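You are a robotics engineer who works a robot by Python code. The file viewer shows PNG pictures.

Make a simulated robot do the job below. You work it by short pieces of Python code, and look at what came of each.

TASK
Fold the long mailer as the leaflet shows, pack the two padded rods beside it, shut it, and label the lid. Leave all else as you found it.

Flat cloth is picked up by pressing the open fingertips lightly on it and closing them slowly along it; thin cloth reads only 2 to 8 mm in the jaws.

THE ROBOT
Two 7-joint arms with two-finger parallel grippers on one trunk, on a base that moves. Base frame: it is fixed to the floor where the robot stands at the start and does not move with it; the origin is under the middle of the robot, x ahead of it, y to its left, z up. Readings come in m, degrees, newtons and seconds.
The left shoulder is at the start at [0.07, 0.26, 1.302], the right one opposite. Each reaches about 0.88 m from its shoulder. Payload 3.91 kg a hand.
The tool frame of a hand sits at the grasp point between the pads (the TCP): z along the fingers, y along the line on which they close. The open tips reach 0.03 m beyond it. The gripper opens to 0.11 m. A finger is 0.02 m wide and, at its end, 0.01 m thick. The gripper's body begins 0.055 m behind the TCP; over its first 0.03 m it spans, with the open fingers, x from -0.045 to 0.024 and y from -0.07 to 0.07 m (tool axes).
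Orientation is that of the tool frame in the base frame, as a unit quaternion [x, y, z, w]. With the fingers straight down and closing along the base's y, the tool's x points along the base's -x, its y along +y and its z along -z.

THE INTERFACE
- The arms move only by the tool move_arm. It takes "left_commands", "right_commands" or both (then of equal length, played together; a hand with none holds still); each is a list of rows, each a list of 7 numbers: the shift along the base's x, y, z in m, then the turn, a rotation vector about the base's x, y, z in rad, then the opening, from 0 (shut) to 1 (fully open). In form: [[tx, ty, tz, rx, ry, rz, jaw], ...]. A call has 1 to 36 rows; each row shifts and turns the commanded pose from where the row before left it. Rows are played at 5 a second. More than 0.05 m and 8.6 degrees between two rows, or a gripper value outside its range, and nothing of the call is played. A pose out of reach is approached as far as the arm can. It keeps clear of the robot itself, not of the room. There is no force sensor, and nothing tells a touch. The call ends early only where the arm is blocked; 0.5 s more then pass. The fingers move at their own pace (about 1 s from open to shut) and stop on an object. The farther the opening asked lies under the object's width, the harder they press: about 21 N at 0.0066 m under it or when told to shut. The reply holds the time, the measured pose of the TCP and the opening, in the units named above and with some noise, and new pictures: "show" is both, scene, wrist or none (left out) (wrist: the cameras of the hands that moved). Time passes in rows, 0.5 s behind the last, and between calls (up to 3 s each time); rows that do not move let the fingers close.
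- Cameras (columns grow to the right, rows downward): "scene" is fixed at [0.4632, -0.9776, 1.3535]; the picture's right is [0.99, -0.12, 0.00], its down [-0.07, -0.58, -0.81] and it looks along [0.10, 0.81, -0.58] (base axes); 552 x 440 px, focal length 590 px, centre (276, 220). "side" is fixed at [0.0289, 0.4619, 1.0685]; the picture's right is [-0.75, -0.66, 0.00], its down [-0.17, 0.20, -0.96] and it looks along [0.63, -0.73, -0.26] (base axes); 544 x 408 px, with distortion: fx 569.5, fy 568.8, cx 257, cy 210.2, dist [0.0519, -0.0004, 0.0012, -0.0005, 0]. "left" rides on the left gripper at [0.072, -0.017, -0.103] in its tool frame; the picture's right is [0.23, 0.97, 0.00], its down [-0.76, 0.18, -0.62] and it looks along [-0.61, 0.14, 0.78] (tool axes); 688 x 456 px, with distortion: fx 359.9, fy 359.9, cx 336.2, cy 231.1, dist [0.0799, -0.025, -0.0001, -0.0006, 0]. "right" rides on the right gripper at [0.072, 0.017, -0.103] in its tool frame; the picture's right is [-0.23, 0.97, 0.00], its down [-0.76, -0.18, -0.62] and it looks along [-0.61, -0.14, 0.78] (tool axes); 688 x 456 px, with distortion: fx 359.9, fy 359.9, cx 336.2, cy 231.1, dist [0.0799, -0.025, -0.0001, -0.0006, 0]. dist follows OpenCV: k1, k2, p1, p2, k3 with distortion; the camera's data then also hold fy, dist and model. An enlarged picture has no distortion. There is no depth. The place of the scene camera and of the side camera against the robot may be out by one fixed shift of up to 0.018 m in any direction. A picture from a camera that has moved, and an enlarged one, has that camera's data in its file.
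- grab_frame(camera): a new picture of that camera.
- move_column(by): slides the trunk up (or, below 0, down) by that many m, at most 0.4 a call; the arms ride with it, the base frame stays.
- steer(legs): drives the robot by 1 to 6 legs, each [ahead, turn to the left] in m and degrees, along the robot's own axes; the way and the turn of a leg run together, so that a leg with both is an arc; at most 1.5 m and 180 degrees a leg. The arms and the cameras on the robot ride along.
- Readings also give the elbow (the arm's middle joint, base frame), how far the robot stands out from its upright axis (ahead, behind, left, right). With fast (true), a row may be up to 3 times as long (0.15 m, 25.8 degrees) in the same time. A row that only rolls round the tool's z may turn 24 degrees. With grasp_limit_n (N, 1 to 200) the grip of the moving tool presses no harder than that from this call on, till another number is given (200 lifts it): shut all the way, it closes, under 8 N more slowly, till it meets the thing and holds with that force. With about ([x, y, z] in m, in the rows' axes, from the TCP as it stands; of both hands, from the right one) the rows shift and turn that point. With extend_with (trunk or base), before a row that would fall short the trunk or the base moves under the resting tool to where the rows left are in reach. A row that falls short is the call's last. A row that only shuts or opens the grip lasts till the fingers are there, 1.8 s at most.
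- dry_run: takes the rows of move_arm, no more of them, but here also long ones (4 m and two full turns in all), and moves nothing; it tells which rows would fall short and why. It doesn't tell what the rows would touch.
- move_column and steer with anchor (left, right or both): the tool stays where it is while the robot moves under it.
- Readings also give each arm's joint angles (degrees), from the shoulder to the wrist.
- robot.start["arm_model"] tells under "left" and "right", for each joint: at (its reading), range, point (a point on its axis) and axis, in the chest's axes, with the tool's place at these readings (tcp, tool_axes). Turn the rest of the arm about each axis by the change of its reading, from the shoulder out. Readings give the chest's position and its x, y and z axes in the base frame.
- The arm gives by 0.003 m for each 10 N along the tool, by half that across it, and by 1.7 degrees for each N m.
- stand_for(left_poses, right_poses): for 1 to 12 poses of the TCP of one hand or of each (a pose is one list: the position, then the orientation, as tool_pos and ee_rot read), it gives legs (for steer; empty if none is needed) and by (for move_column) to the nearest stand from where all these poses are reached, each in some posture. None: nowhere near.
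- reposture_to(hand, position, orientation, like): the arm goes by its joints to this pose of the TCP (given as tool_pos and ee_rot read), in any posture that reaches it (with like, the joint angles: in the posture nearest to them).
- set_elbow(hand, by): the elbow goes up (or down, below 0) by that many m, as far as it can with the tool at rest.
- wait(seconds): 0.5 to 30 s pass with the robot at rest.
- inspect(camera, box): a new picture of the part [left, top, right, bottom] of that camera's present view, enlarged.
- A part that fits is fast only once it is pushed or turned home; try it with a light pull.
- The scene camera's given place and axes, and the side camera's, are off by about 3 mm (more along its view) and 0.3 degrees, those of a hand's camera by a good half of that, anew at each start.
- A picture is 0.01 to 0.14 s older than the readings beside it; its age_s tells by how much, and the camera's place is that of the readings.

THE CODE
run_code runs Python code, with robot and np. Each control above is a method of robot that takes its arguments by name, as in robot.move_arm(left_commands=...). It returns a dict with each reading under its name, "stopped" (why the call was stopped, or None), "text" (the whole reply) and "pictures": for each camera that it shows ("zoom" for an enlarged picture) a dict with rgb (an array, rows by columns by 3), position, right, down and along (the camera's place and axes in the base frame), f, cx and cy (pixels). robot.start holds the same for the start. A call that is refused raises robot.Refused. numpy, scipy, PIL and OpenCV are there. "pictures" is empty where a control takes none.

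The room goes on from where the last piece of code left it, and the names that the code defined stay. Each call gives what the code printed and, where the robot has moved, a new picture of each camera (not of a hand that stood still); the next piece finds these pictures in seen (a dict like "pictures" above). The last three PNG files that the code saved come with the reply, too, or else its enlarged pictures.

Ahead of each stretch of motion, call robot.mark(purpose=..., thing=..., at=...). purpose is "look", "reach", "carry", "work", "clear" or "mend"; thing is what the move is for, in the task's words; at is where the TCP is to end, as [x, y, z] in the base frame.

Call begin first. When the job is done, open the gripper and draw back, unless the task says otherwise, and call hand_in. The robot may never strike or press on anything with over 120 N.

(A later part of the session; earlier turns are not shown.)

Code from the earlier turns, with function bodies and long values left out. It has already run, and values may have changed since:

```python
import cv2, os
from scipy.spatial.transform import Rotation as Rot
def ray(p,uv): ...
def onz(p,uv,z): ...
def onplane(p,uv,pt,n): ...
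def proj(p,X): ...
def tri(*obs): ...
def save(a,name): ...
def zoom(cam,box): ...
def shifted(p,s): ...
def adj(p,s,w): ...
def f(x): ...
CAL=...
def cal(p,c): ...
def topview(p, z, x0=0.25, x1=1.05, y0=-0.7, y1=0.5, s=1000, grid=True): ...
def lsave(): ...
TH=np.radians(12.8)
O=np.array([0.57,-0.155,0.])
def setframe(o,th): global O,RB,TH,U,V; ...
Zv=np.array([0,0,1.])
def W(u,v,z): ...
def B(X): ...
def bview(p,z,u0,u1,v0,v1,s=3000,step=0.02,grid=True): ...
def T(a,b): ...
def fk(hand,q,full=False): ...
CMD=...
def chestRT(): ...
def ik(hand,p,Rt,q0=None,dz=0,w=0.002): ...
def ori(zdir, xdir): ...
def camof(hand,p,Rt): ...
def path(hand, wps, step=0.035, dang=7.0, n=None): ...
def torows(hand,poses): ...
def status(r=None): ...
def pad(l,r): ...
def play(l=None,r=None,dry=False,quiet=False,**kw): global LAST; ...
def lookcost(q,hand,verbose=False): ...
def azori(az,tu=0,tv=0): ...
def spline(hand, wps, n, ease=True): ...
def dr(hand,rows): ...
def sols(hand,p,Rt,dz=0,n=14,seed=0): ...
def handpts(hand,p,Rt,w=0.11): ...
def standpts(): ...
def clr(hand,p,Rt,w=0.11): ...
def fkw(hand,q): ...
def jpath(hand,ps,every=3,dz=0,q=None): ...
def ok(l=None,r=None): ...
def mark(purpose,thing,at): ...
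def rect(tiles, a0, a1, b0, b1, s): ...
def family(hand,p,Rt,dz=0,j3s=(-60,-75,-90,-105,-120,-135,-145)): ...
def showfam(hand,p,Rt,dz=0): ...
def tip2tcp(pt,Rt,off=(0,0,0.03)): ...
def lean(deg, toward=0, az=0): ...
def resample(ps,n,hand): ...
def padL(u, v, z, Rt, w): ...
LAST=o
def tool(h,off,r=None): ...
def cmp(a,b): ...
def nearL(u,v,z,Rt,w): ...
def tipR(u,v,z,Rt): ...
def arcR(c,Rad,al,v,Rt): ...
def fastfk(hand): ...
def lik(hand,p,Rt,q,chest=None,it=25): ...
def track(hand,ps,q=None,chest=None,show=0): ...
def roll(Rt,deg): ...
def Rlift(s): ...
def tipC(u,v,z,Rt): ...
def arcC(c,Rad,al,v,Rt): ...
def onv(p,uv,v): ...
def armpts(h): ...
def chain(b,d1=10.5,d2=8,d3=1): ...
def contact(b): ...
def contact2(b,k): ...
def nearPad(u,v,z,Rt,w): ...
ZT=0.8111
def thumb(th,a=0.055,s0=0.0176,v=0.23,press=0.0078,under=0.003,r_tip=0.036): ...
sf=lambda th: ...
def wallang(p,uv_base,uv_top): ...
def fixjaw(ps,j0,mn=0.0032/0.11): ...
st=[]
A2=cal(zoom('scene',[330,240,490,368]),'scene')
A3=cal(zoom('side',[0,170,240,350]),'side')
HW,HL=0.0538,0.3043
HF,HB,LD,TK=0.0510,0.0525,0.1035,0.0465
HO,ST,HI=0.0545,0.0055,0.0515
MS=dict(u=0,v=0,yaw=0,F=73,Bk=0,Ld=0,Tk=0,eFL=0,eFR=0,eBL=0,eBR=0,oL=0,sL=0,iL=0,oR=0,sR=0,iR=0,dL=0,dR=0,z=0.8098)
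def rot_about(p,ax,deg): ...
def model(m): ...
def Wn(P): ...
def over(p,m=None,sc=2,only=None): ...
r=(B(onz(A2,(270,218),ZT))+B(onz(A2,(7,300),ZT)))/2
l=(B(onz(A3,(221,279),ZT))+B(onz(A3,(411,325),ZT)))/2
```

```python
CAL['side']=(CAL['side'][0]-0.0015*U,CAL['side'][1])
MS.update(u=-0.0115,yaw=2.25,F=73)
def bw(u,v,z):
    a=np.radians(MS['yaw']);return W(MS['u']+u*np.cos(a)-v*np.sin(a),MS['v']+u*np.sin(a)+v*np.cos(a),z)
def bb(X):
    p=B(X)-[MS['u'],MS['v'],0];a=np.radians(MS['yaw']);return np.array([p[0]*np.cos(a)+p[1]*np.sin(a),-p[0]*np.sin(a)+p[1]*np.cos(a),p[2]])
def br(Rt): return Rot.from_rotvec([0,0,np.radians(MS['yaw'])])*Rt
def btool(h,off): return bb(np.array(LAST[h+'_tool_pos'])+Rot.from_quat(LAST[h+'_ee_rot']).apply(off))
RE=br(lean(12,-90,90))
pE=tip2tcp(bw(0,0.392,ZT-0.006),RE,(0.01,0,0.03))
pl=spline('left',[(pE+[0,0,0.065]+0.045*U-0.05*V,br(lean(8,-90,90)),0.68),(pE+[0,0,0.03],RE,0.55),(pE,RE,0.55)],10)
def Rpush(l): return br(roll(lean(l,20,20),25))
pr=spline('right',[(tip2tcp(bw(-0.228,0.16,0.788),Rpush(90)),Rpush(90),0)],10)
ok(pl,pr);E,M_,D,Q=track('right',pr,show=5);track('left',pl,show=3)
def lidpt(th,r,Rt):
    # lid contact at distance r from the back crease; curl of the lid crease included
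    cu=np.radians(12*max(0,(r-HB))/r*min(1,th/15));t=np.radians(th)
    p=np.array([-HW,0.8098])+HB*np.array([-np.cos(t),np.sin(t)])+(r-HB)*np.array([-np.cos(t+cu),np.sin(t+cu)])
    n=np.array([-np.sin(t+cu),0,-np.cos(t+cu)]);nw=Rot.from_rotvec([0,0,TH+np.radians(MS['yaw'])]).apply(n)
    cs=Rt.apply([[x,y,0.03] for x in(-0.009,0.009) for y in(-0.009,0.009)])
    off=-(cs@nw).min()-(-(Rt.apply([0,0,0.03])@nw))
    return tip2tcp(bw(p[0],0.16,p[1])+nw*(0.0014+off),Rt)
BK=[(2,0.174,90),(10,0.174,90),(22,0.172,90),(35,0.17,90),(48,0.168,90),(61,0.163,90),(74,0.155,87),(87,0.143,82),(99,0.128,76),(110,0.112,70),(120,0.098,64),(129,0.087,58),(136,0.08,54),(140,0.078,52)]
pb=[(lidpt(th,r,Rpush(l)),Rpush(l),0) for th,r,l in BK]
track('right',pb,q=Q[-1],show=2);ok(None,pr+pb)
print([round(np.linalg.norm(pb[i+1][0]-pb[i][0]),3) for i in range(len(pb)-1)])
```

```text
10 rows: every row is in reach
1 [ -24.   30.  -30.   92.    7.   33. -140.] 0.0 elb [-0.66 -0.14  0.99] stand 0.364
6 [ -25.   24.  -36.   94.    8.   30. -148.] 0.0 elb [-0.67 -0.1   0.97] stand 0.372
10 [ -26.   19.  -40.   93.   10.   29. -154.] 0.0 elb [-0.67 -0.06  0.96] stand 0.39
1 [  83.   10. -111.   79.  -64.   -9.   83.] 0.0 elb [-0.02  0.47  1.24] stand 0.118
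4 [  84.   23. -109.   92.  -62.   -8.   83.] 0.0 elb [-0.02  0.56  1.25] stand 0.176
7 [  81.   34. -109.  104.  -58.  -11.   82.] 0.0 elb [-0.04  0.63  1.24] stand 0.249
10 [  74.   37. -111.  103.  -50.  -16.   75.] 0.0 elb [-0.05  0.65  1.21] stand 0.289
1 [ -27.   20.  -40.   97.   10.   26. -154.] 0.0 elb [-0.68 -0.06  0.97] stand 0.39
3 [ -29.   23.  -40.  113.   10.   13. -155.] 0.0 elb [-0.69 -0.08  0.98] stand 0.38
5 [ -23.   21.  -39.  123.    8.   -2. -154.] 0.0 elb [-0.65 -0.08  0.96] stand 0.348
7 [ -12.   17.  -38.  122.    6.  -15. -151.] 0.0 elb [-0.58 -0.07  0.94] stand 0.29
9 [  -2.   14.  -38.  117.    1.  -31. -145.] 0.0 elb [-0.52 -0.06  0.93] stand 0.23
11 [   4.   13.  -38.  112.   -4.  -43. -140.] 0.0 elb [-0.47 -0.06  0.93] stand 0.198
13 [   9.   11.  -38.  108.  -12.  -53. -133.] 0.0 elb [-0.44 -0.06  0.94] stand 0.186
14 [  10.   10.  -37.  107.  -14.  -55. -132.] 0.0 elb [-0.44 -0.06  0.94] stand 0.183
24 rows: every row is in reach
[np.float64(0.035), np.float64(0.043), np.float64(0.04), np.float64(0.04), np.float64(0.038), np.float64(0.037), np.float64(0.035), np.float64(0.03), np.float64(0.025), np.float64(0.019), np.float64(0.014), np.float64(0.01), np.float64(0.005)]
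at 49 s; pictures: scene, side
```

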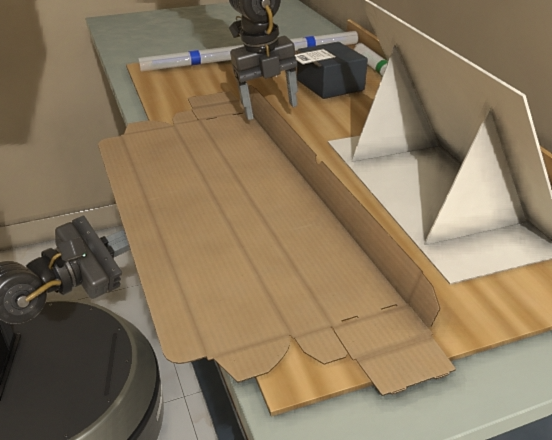

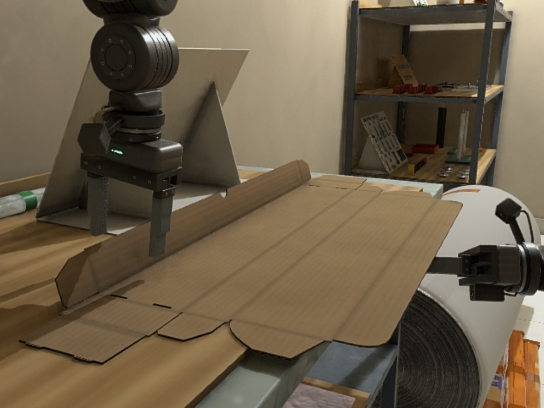

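```python
mark('reach','long mailer, back wall',pr[-1][0]);play(pl,pr)
mark('work','long mailer, back wall',pb[7][0]);play(None,pb[:8])
m=dict(MS,Bk=87,Ld=8);save(over(cal(robot.grab_frame(camera='side')['pictures']['side'],'side'),m),'t1.png');save(over(cal(robot.grab_frame(camera='scene')['pictures']['scene'],'scene'),m),'t2.png')
```

```text
left box [-0.027   0.3894  0.8425] err(mm,box) [-0.3  1.2  6. ] rot [-0.2 -0.1 -0.3] w 0.0626 q [75.4, 37.0, -111.4, 103.1, -50.3, -15.2, 75.2] elb [-0.0545  0.653   1.2126]
right box [-0.274   0.1396  0.7875] err(mm,box) [-0.6 -0.  -0.5] rot [ 0.1  0.1 -0.3] w 0.0002 q [-25.8, 19.2, -40.4, 92.7, 10.4, 28.9, -153.1] elb [-0.6702 -0.0576  0.9625]
t 52.2 stopped None chest [-0.0013, -0.0013, 1.3011]
left box [-0.027   0.3874  0.8416] err(mm,box) [-0.3 -0.8  5.1] rot [-0.5 -0.2  0.2] w 0.0614 q [75.3, 37.0, -111.3, 103.1, -50.1, -15.3, 75.5] elb [-0.0545  0.653   1.2126]
right box [-0.102   0.1457  0.9563] err(mm,box) [-1.7 -0.8 -0.8] rot [-0.  -0.1 -0.1] w 0.0002 q [-6.6, 15.5, -37.6, 120.1, 3.7, -23.9, -147.9] elb [-0.5495 -0.0639  0.9287]
t 54.2 stopped None chest [-0.0016, -0.0001, 1.3017]
at 54 s; pictures: scene, right, left, side, t1.png, t2.png
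```

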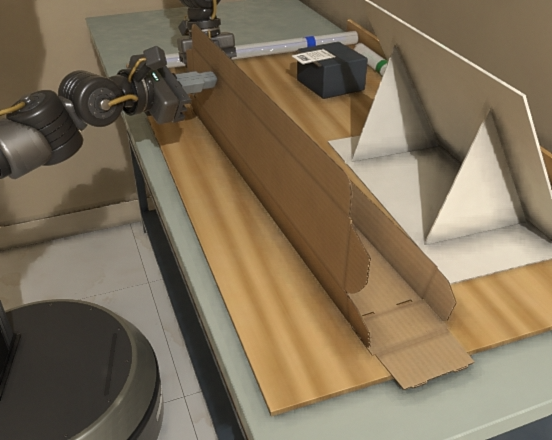

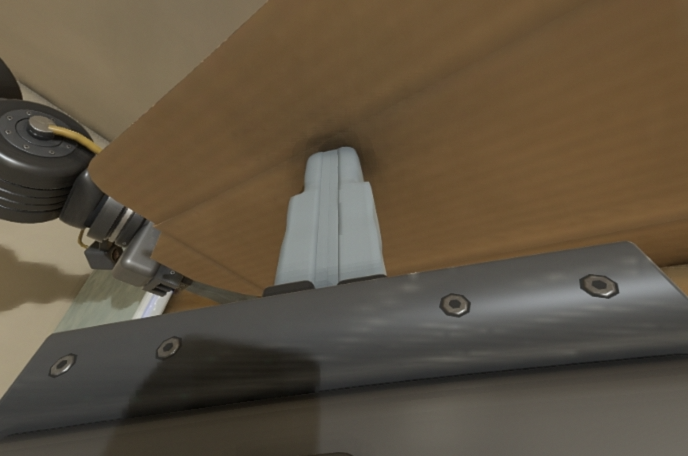

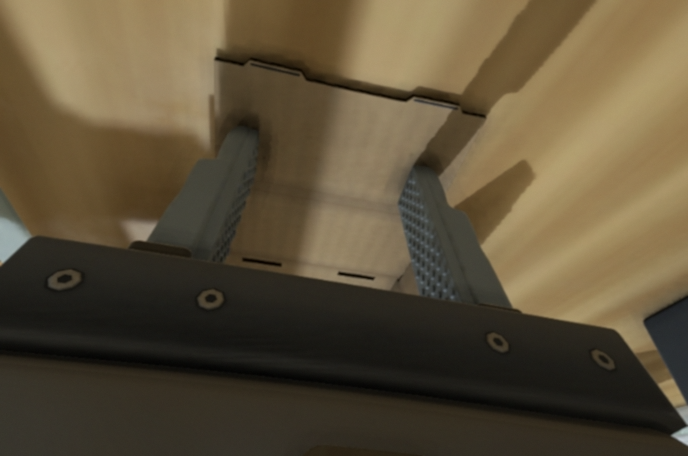

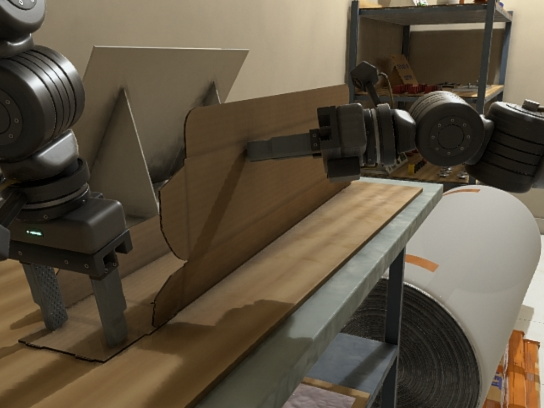

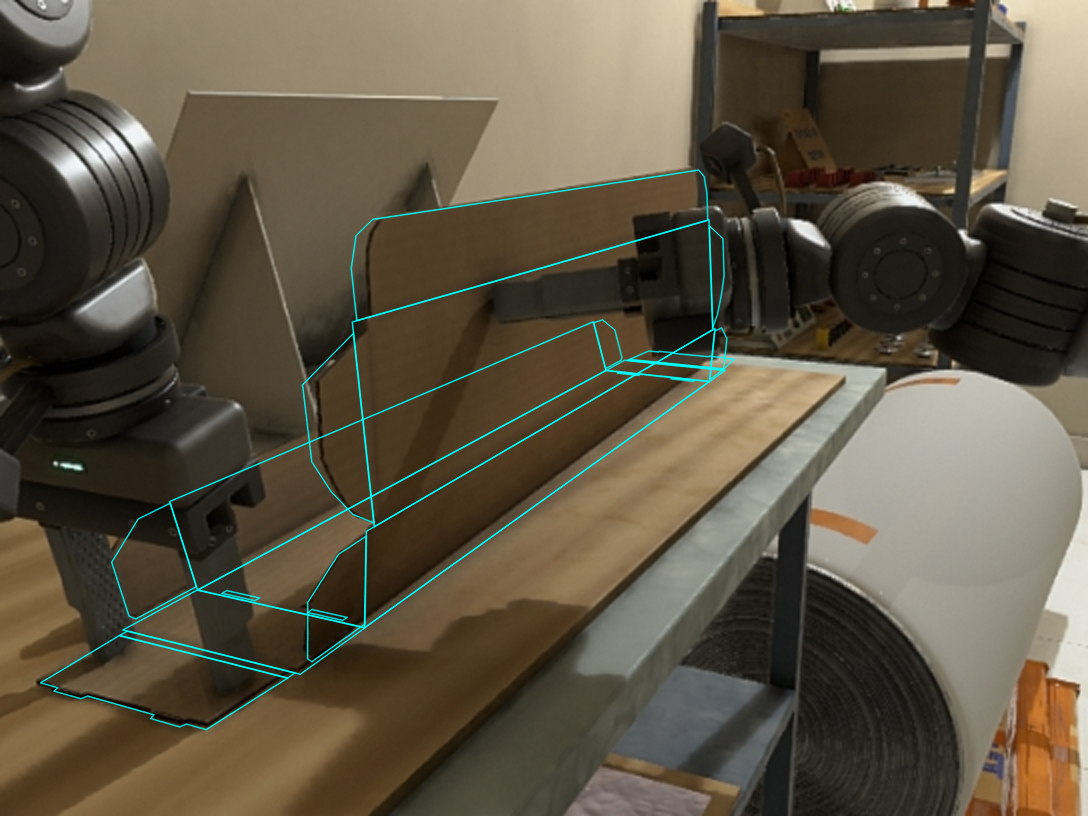

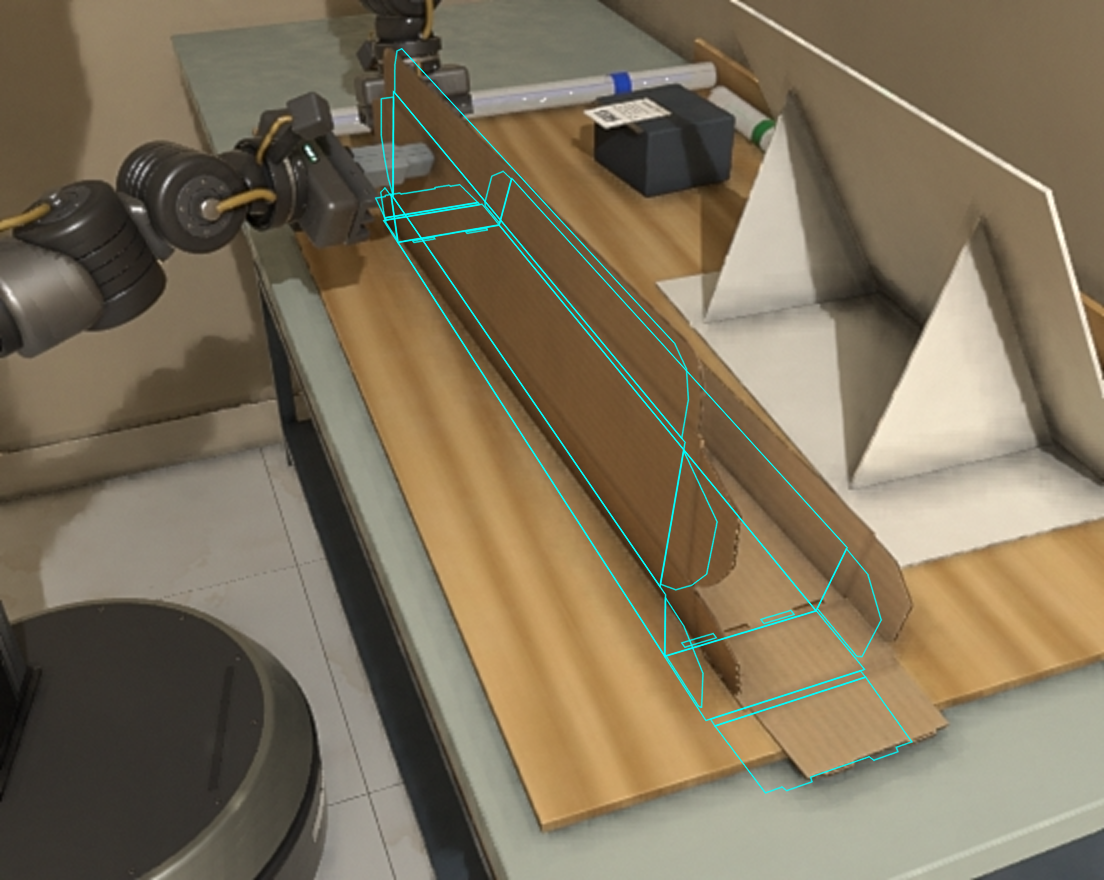

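```python
MS.update(u=0.0009,yaw=4.1,v=0.0003)
def lidpt(th,r,Rt,v=0.16,k=9):
    cu=np.radians(k*max(0,(r-HB))/r*min(1,th/15));t=np.radians(th)
    p=np.array([-HW,0.8098])+HB*np.array([-np.cos(t),np.sin(t)])+(r-HB)*np.array([-np.cos(t+cu),np.sin(t+cu)])
    n=np.array([-np.sin(t+cu),0,-np.cos(t+cu)]);nw=Rot.from_rotvec([0,0,TH+np.radians(MS['yaw'])]).apply(n)
    cs=Rt.apply([[x,y,0.03] for x in(-0.009,0.009) for y in(-0.009,0.009)])
    off=-(cs@nw).min()+(Rt.apply([0,0,0.03])@nw)
    return tip2tcp(bw(p[0],v,p[1])+nw*(0.0014+off),Rt)
BK=[(84,0.143,80,0.195),(88,0.141,78,0.225),(98,0.138,73,0.24),(108,0.134,68,0.24),(118,0.13,63,0.24),(127,0.126,58,0.24),(134,0.122,54,0.24),(139,0.12,52,0.24)]
pb=[(lidpt(th,r,Rpush(l),v),Rpush(l),0) for th,r,l,v in BK]
pl=path('left',[(CMD['left'][0]-[0,0,0.004],None,None,1)])
track('right',pb,show=2)
if ok(pl,pb):
    mark('work','long mailer, back wall',pb[-1][0]);play(pl,pb)
    m=dict(MS,Bk=139,Ld=5);save(over(cal(robot.grab_frame(camera='side')['pictures']['side'],'side'),m),'t1.png');save(over(cal(zoom('scene',[290,190,540,390]),'scene'),m),'t2.png')
```

```text
1 [  -6.   13.  -40.  120.    4.  -28. -150.] 0.0 elb [-0.54 -0.04  0.93] stand 0.272
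3 [  -2.    3.  -42.  116.    6.  -39. -156.] 0.0 elb [-0.5   0.01  0.92] stand 0.26
5 [   6.   -0.  -40.  109.    2.  -51. -152.] 0.0 elb [-0.45  0.02  0.93] stand 0.218
7 [  11.   -3.  -38.  102.   -3.  -59. -149.] 0.0 elb [-0.41  0.03  0.94] stand 0.182
8 [  12.   -4.  -37.  100.   -4.  -60. -148.] 0.0 elb [-0.4   0.04  0.94] stand 0.175
8 rows: every row is in reach
left box [-0.0269  0.3875  0.8414] err(mm,box) [-0.2 -0.7  8.9] rot [-0.5 -0.2  0.2] w 0.0612 q [75.2, 37.0, -111.2, 102.8, -50.1, -15.1, 75.3] elb [-0.0537  0.6517  1.2106]
right box [-0.0028  0.2331  0.9075] err(mm,box) [-1.9  0.4  0.4] rot [ 0.1 -0.3 -0.2] w 0.0002 q [11.5, -4.2, -37.8, 99.9, -2.8, -59.3, -149.0] elb [-0.4053  0.0383  0.94  ]
t 56.3 stopped None chest [-0.0022, -0.0012, 1.3018]
at 56 s; pictures: scene, right, side, t1.png, t2.png
```

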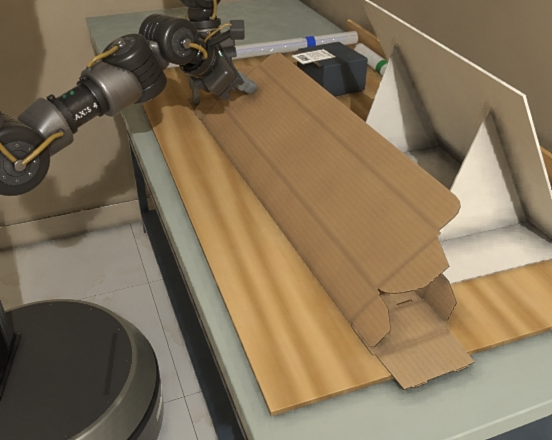

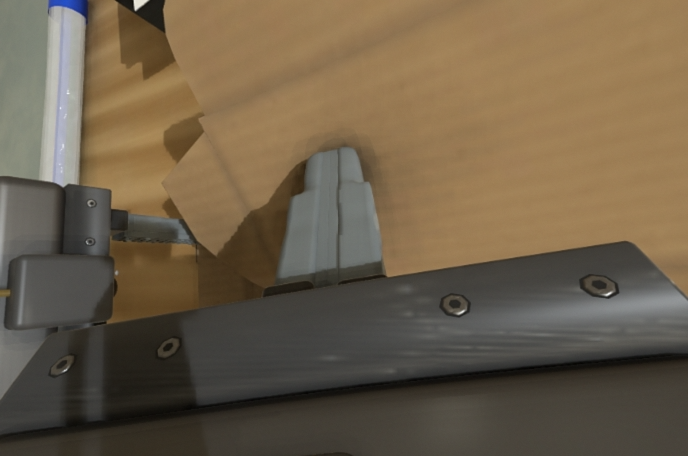

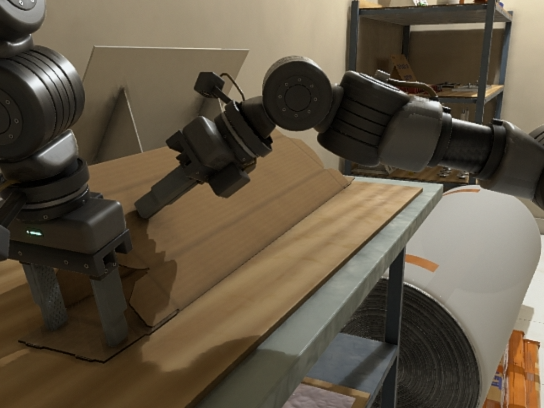

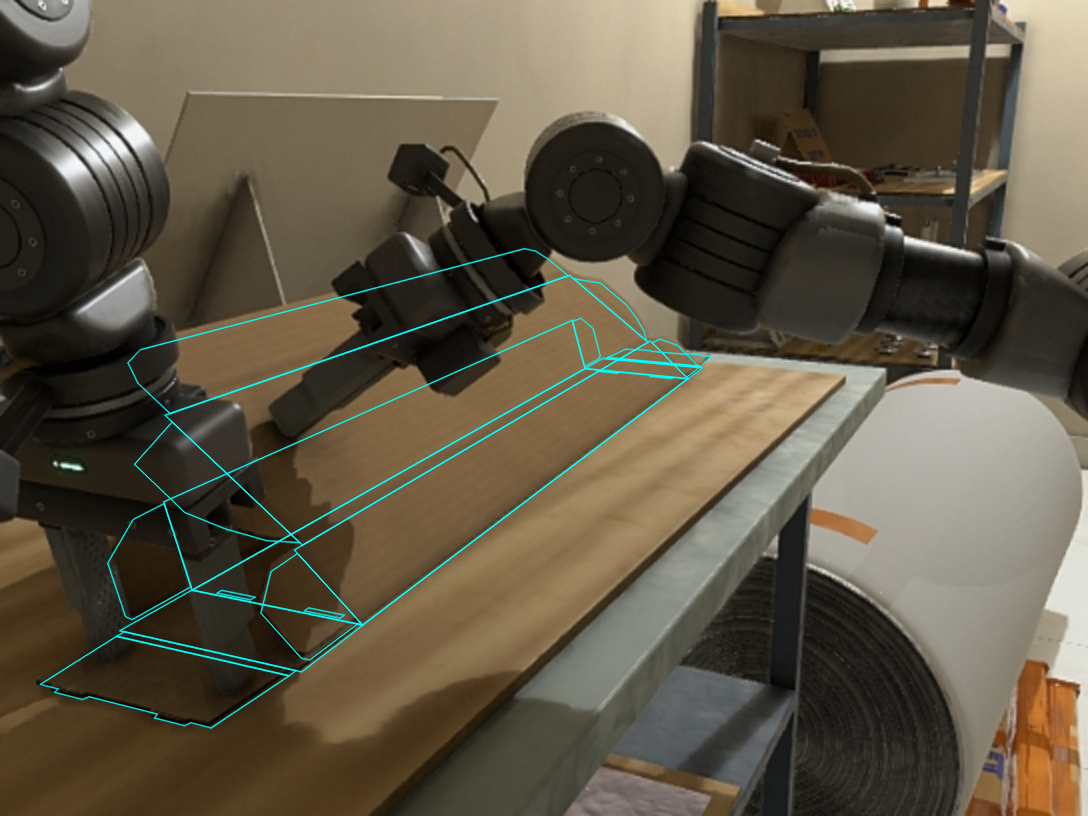

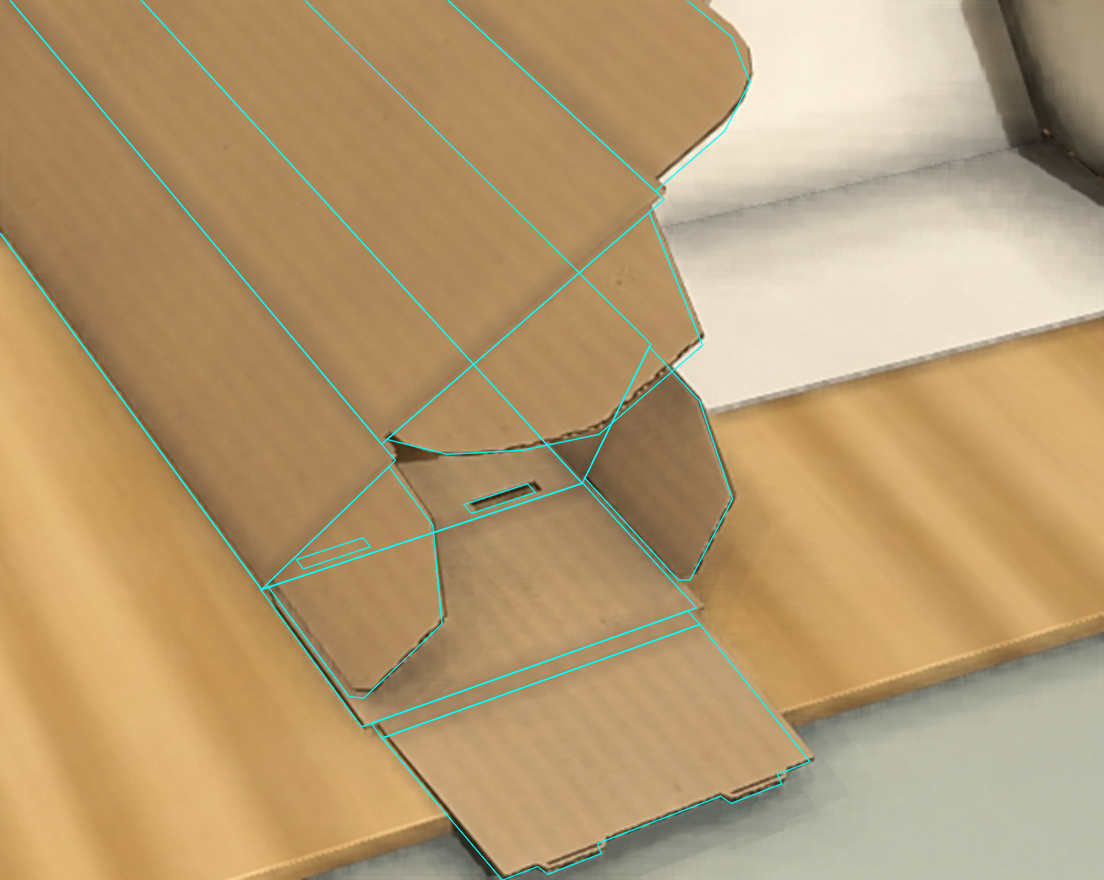

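```python
pb=[(lidpt(th,0.118,Rpush(51),0.24),Rpush(51),0) for th in(143,147)]
mark('work','long mailer, back wall',pb[-1][0]);play(None,pb)
zz=cal(zoom('scene',[320,210,500,354]),'scene')
save(np.hstack([over(zz,dict(MS,Bk=147,Ld=5),only=['Bk','Ld','eB','d'])[:,:900],over(zz,dict(MS,Bk=141,Ld=15),only=['Bk','Ld','eB','d'])[:,:900]]),'t2.png')
```

```text
left box [-0.027   0.3874  0.8414] err(mm,box) [-0.2 -0.8  8.9] rot [-0.5 -0.2  0.2] w 0.0612 q [75.2, 37.0, -111.2, 102.7, -50.1, -15.1, 75.2] elb [-0.0537  0.6517  1.2106]
right box [0.0049 0.2321 0.897 ] err(mm,box) [-2.2 -1.3  2.8] rot [ 0.  -0.2 -0.2] w 0.0002 q [13.0, -4.1, -38.2, 96.8, -3.8, -58.4, -147.2] elb [-0.3974  0.0345  0.9425]
t 57.1 stopped None chest [-0.0027, -0.0015, 1.3018]
at 57 s; pictures: scene, right, side, t2.png
```

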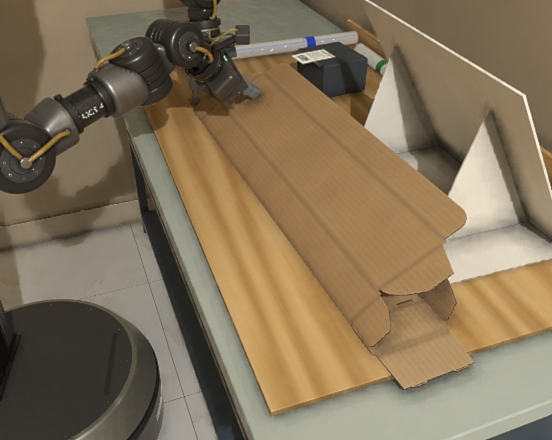

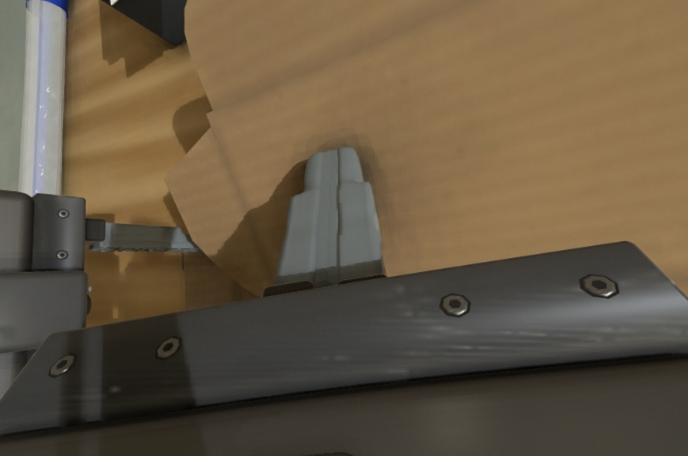

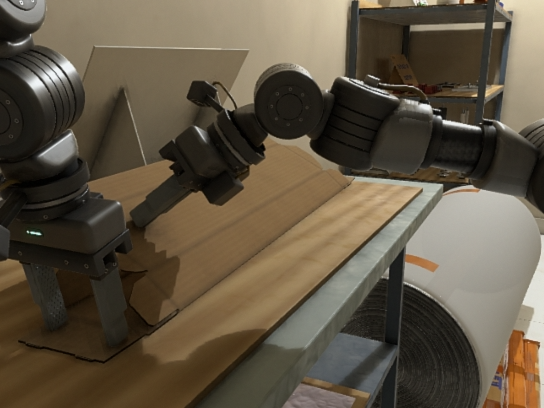

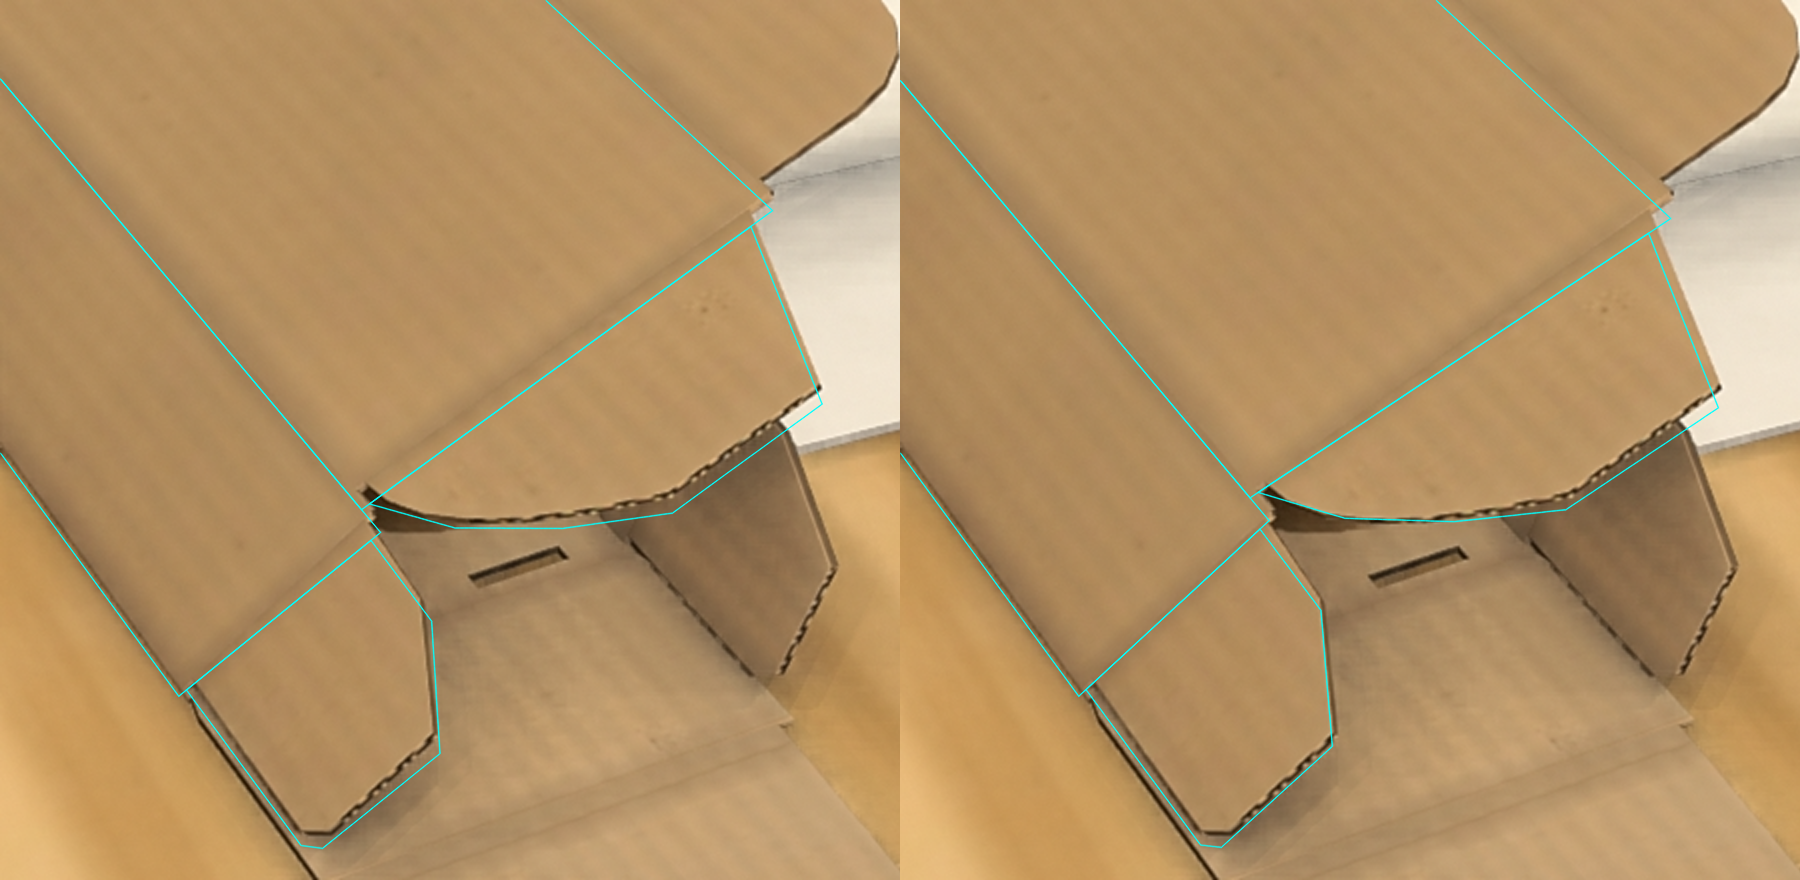

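```python
BK=[(138,0.118,54,0.235),(126,0.122,58,0.23),(112,0.126,62,0.22),(97,0.13,66,0.21),(82,0.135,70,0.2),(68,0.14,72,0.19),(56,0.145,72,0.18)]
pb=[(lidpt(th,r,Rpush(l),v,k=4),Rpush(l),0) for th,r,l,v in BK]
if ok(None,pb):
    mark('clear','long mailer, back wall',pb[-1][0]);play(None,pb)
    zz=cal(zoom('scene',[290,190,540,390]),'scene');ZZ=zz
    save(over(zz,dict(MS,Bk=70,Ld=0)),'t2.png');save(over(cal(robot.grab_frame(camera='side')['pictures']['side'],'side'),dict(MS,Bk=70)),'t1.png')
```

```text
7 rows: every row is in reach
left box [-0.0268  0.3875  0.8414] err(mm,box) [-0.1 -0.7  8.9] rot [-0.4 -0.1  0.1] w 0.0612 q [75.2, 37.0, -111.2, 102.8, -50.1, -15.1, 75.3] elb [-0.0513  0.6526  1.2079]
right box [-0.1791  0.1577  0.9371] err(mm,box) [-2.3 -0.5  0.3] rot [0.1 0.1 0.2] w 0.0002 q [-16.0, 17.6, -39.3, 128.8, 5.0, -33.7, -153.3] elb [-0.6113 -0.0637  0.944 ]
t 60.4 stopped None chest [-0.002, -0.0013, 1.3017]
at 60 s; pictures: scene, right, side, t2.png, t1.png
```

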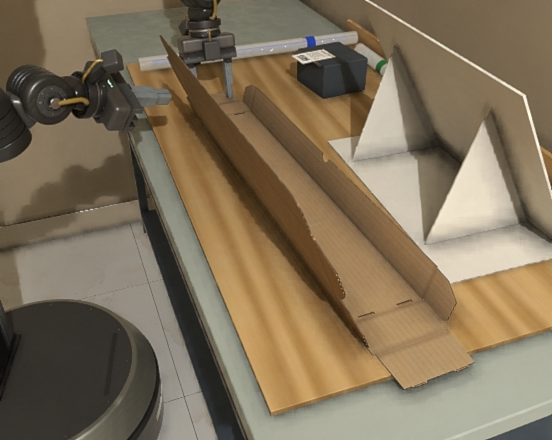

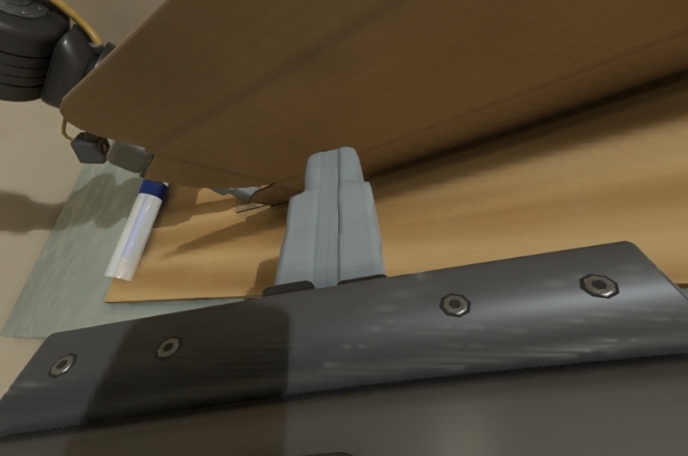

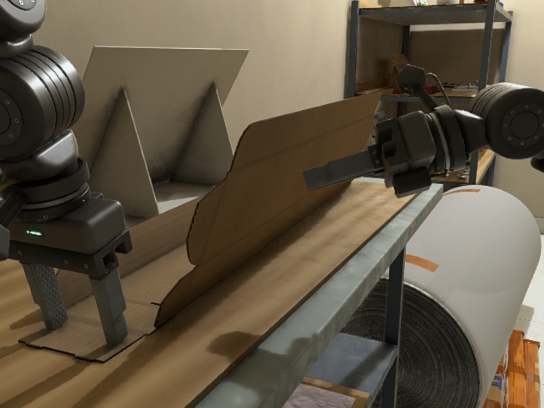

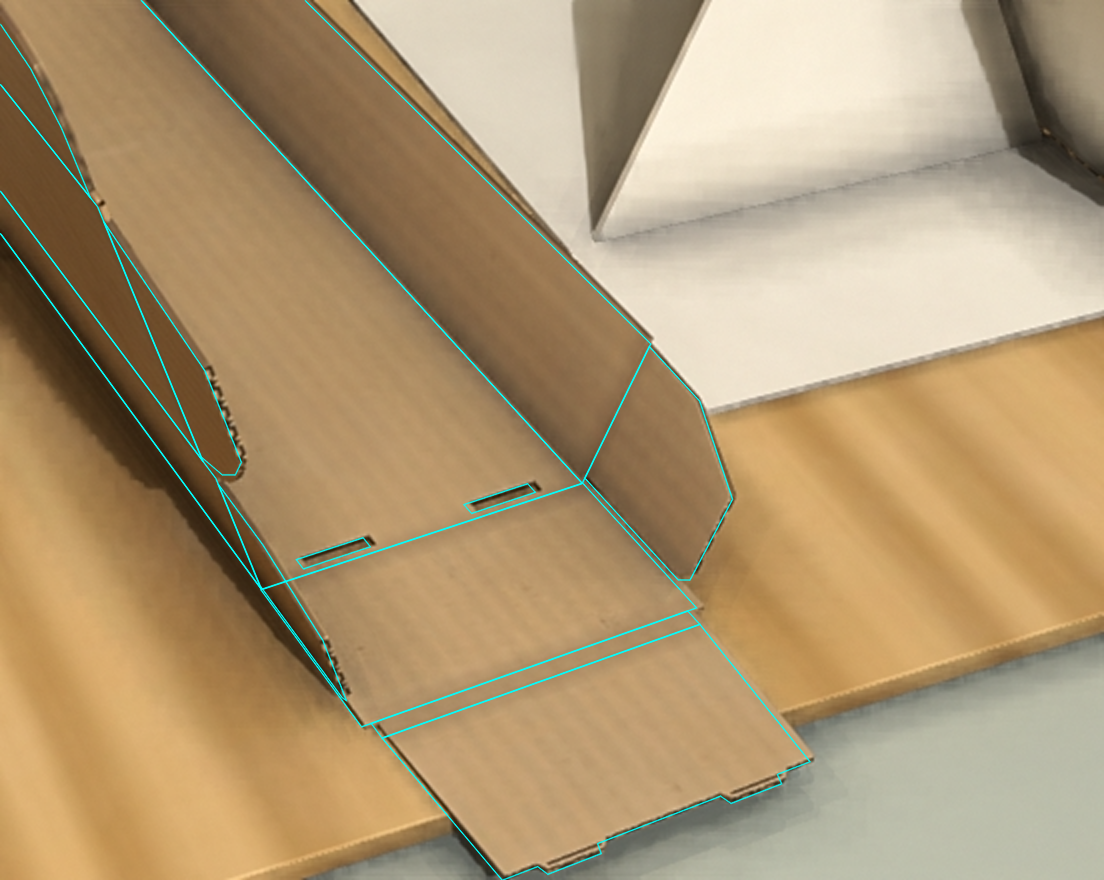

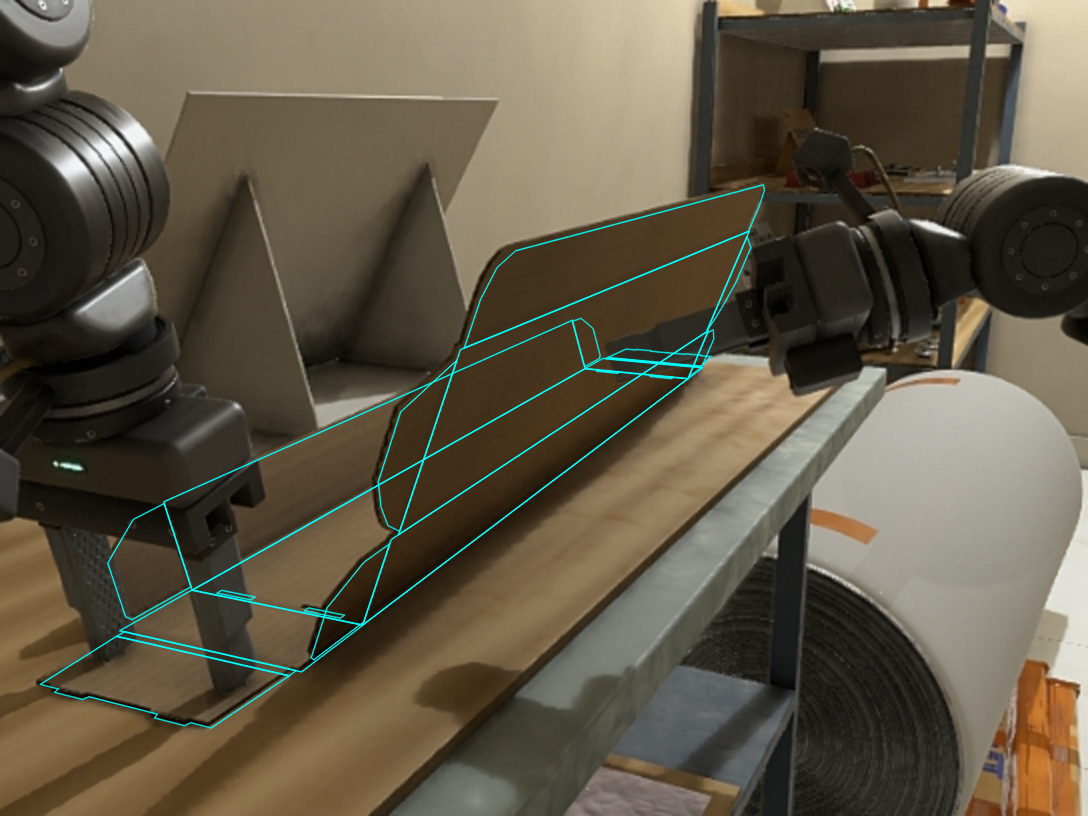

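```python
MS.update(Bk=70.5)
def boxview(p,z,u0,u1,v0,v1,s=8000,step=0.01):
    H=int((u1-u0)*s);Wd=int((v1-v0)*s);Ug,Vg=np.meshgrid(u1-np.arange(H)/s,v1-np.arange(Wd)/s,indexing='ij')
    o=bw(0,0,z);eu=bw(1,0,z)-o;ev=bw(0,1,z)-o
    uv=proj(p,o+Ug.reshape(-1,1)*eu+Vg.reshape(-1,1)*ev).reshape(H,Wd,2).astype(np.float32)
    im=cv2.remap(np.ascontiguousarray(p['rgb']),uv[...,0],uv[...,1],cv2.INTER_CUBIC)
    for g in np.arange(np.ceil(u0/step-1e-6)*step,u1,step):
        y=int(round((u1-g)*s));cv2.putText(im,'%.0f'%(g*1000),(2,y+4),0,0.4,(255,0,0),1)
        for h in np.arange(np.ceil(v0/step-1e-6)*step,v1,step): cv2.drawMarker(im,(int(round((v1-h)*s)),y),(0,0,255),cv2.MARKER_CROSS,5,1)
    for h in np.arange(np.ceil(v0/step-1e-6)*step,v1,step): cv2.putText(im,'%.0f'%(h*1000),(int(round((v1-h)*s))-14,12),0,0.4,(255,0,0),1)
    return im
za=cal(zoom('scene',[352,290,482,394]),'scene');zl=zoom('left',[190,30,520,300])
im=boxview(za,ZT,-0.065,0.065,-0.425,-0.29);im=np.clip((im.astype(float)-im.mean((0,1)))*2.5+im.mean((0,1)),0,255);save(im,'t1.png')
im=boxview(zl,ZT,-0.065,0.065,0.29,0.425);im=np.clip((im.astype(float)-im.mean((0,1)))*2+im.mean((0,1)),0,255);save(im,'t2.png')
ze=cal(zoom('scene',[390,255,482,329]),'scene');save(over(ze,only=['eFR','F']),'t3.png')
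```

```text
at 60 s; pictures: t1.png, t2.png, t3.png
```

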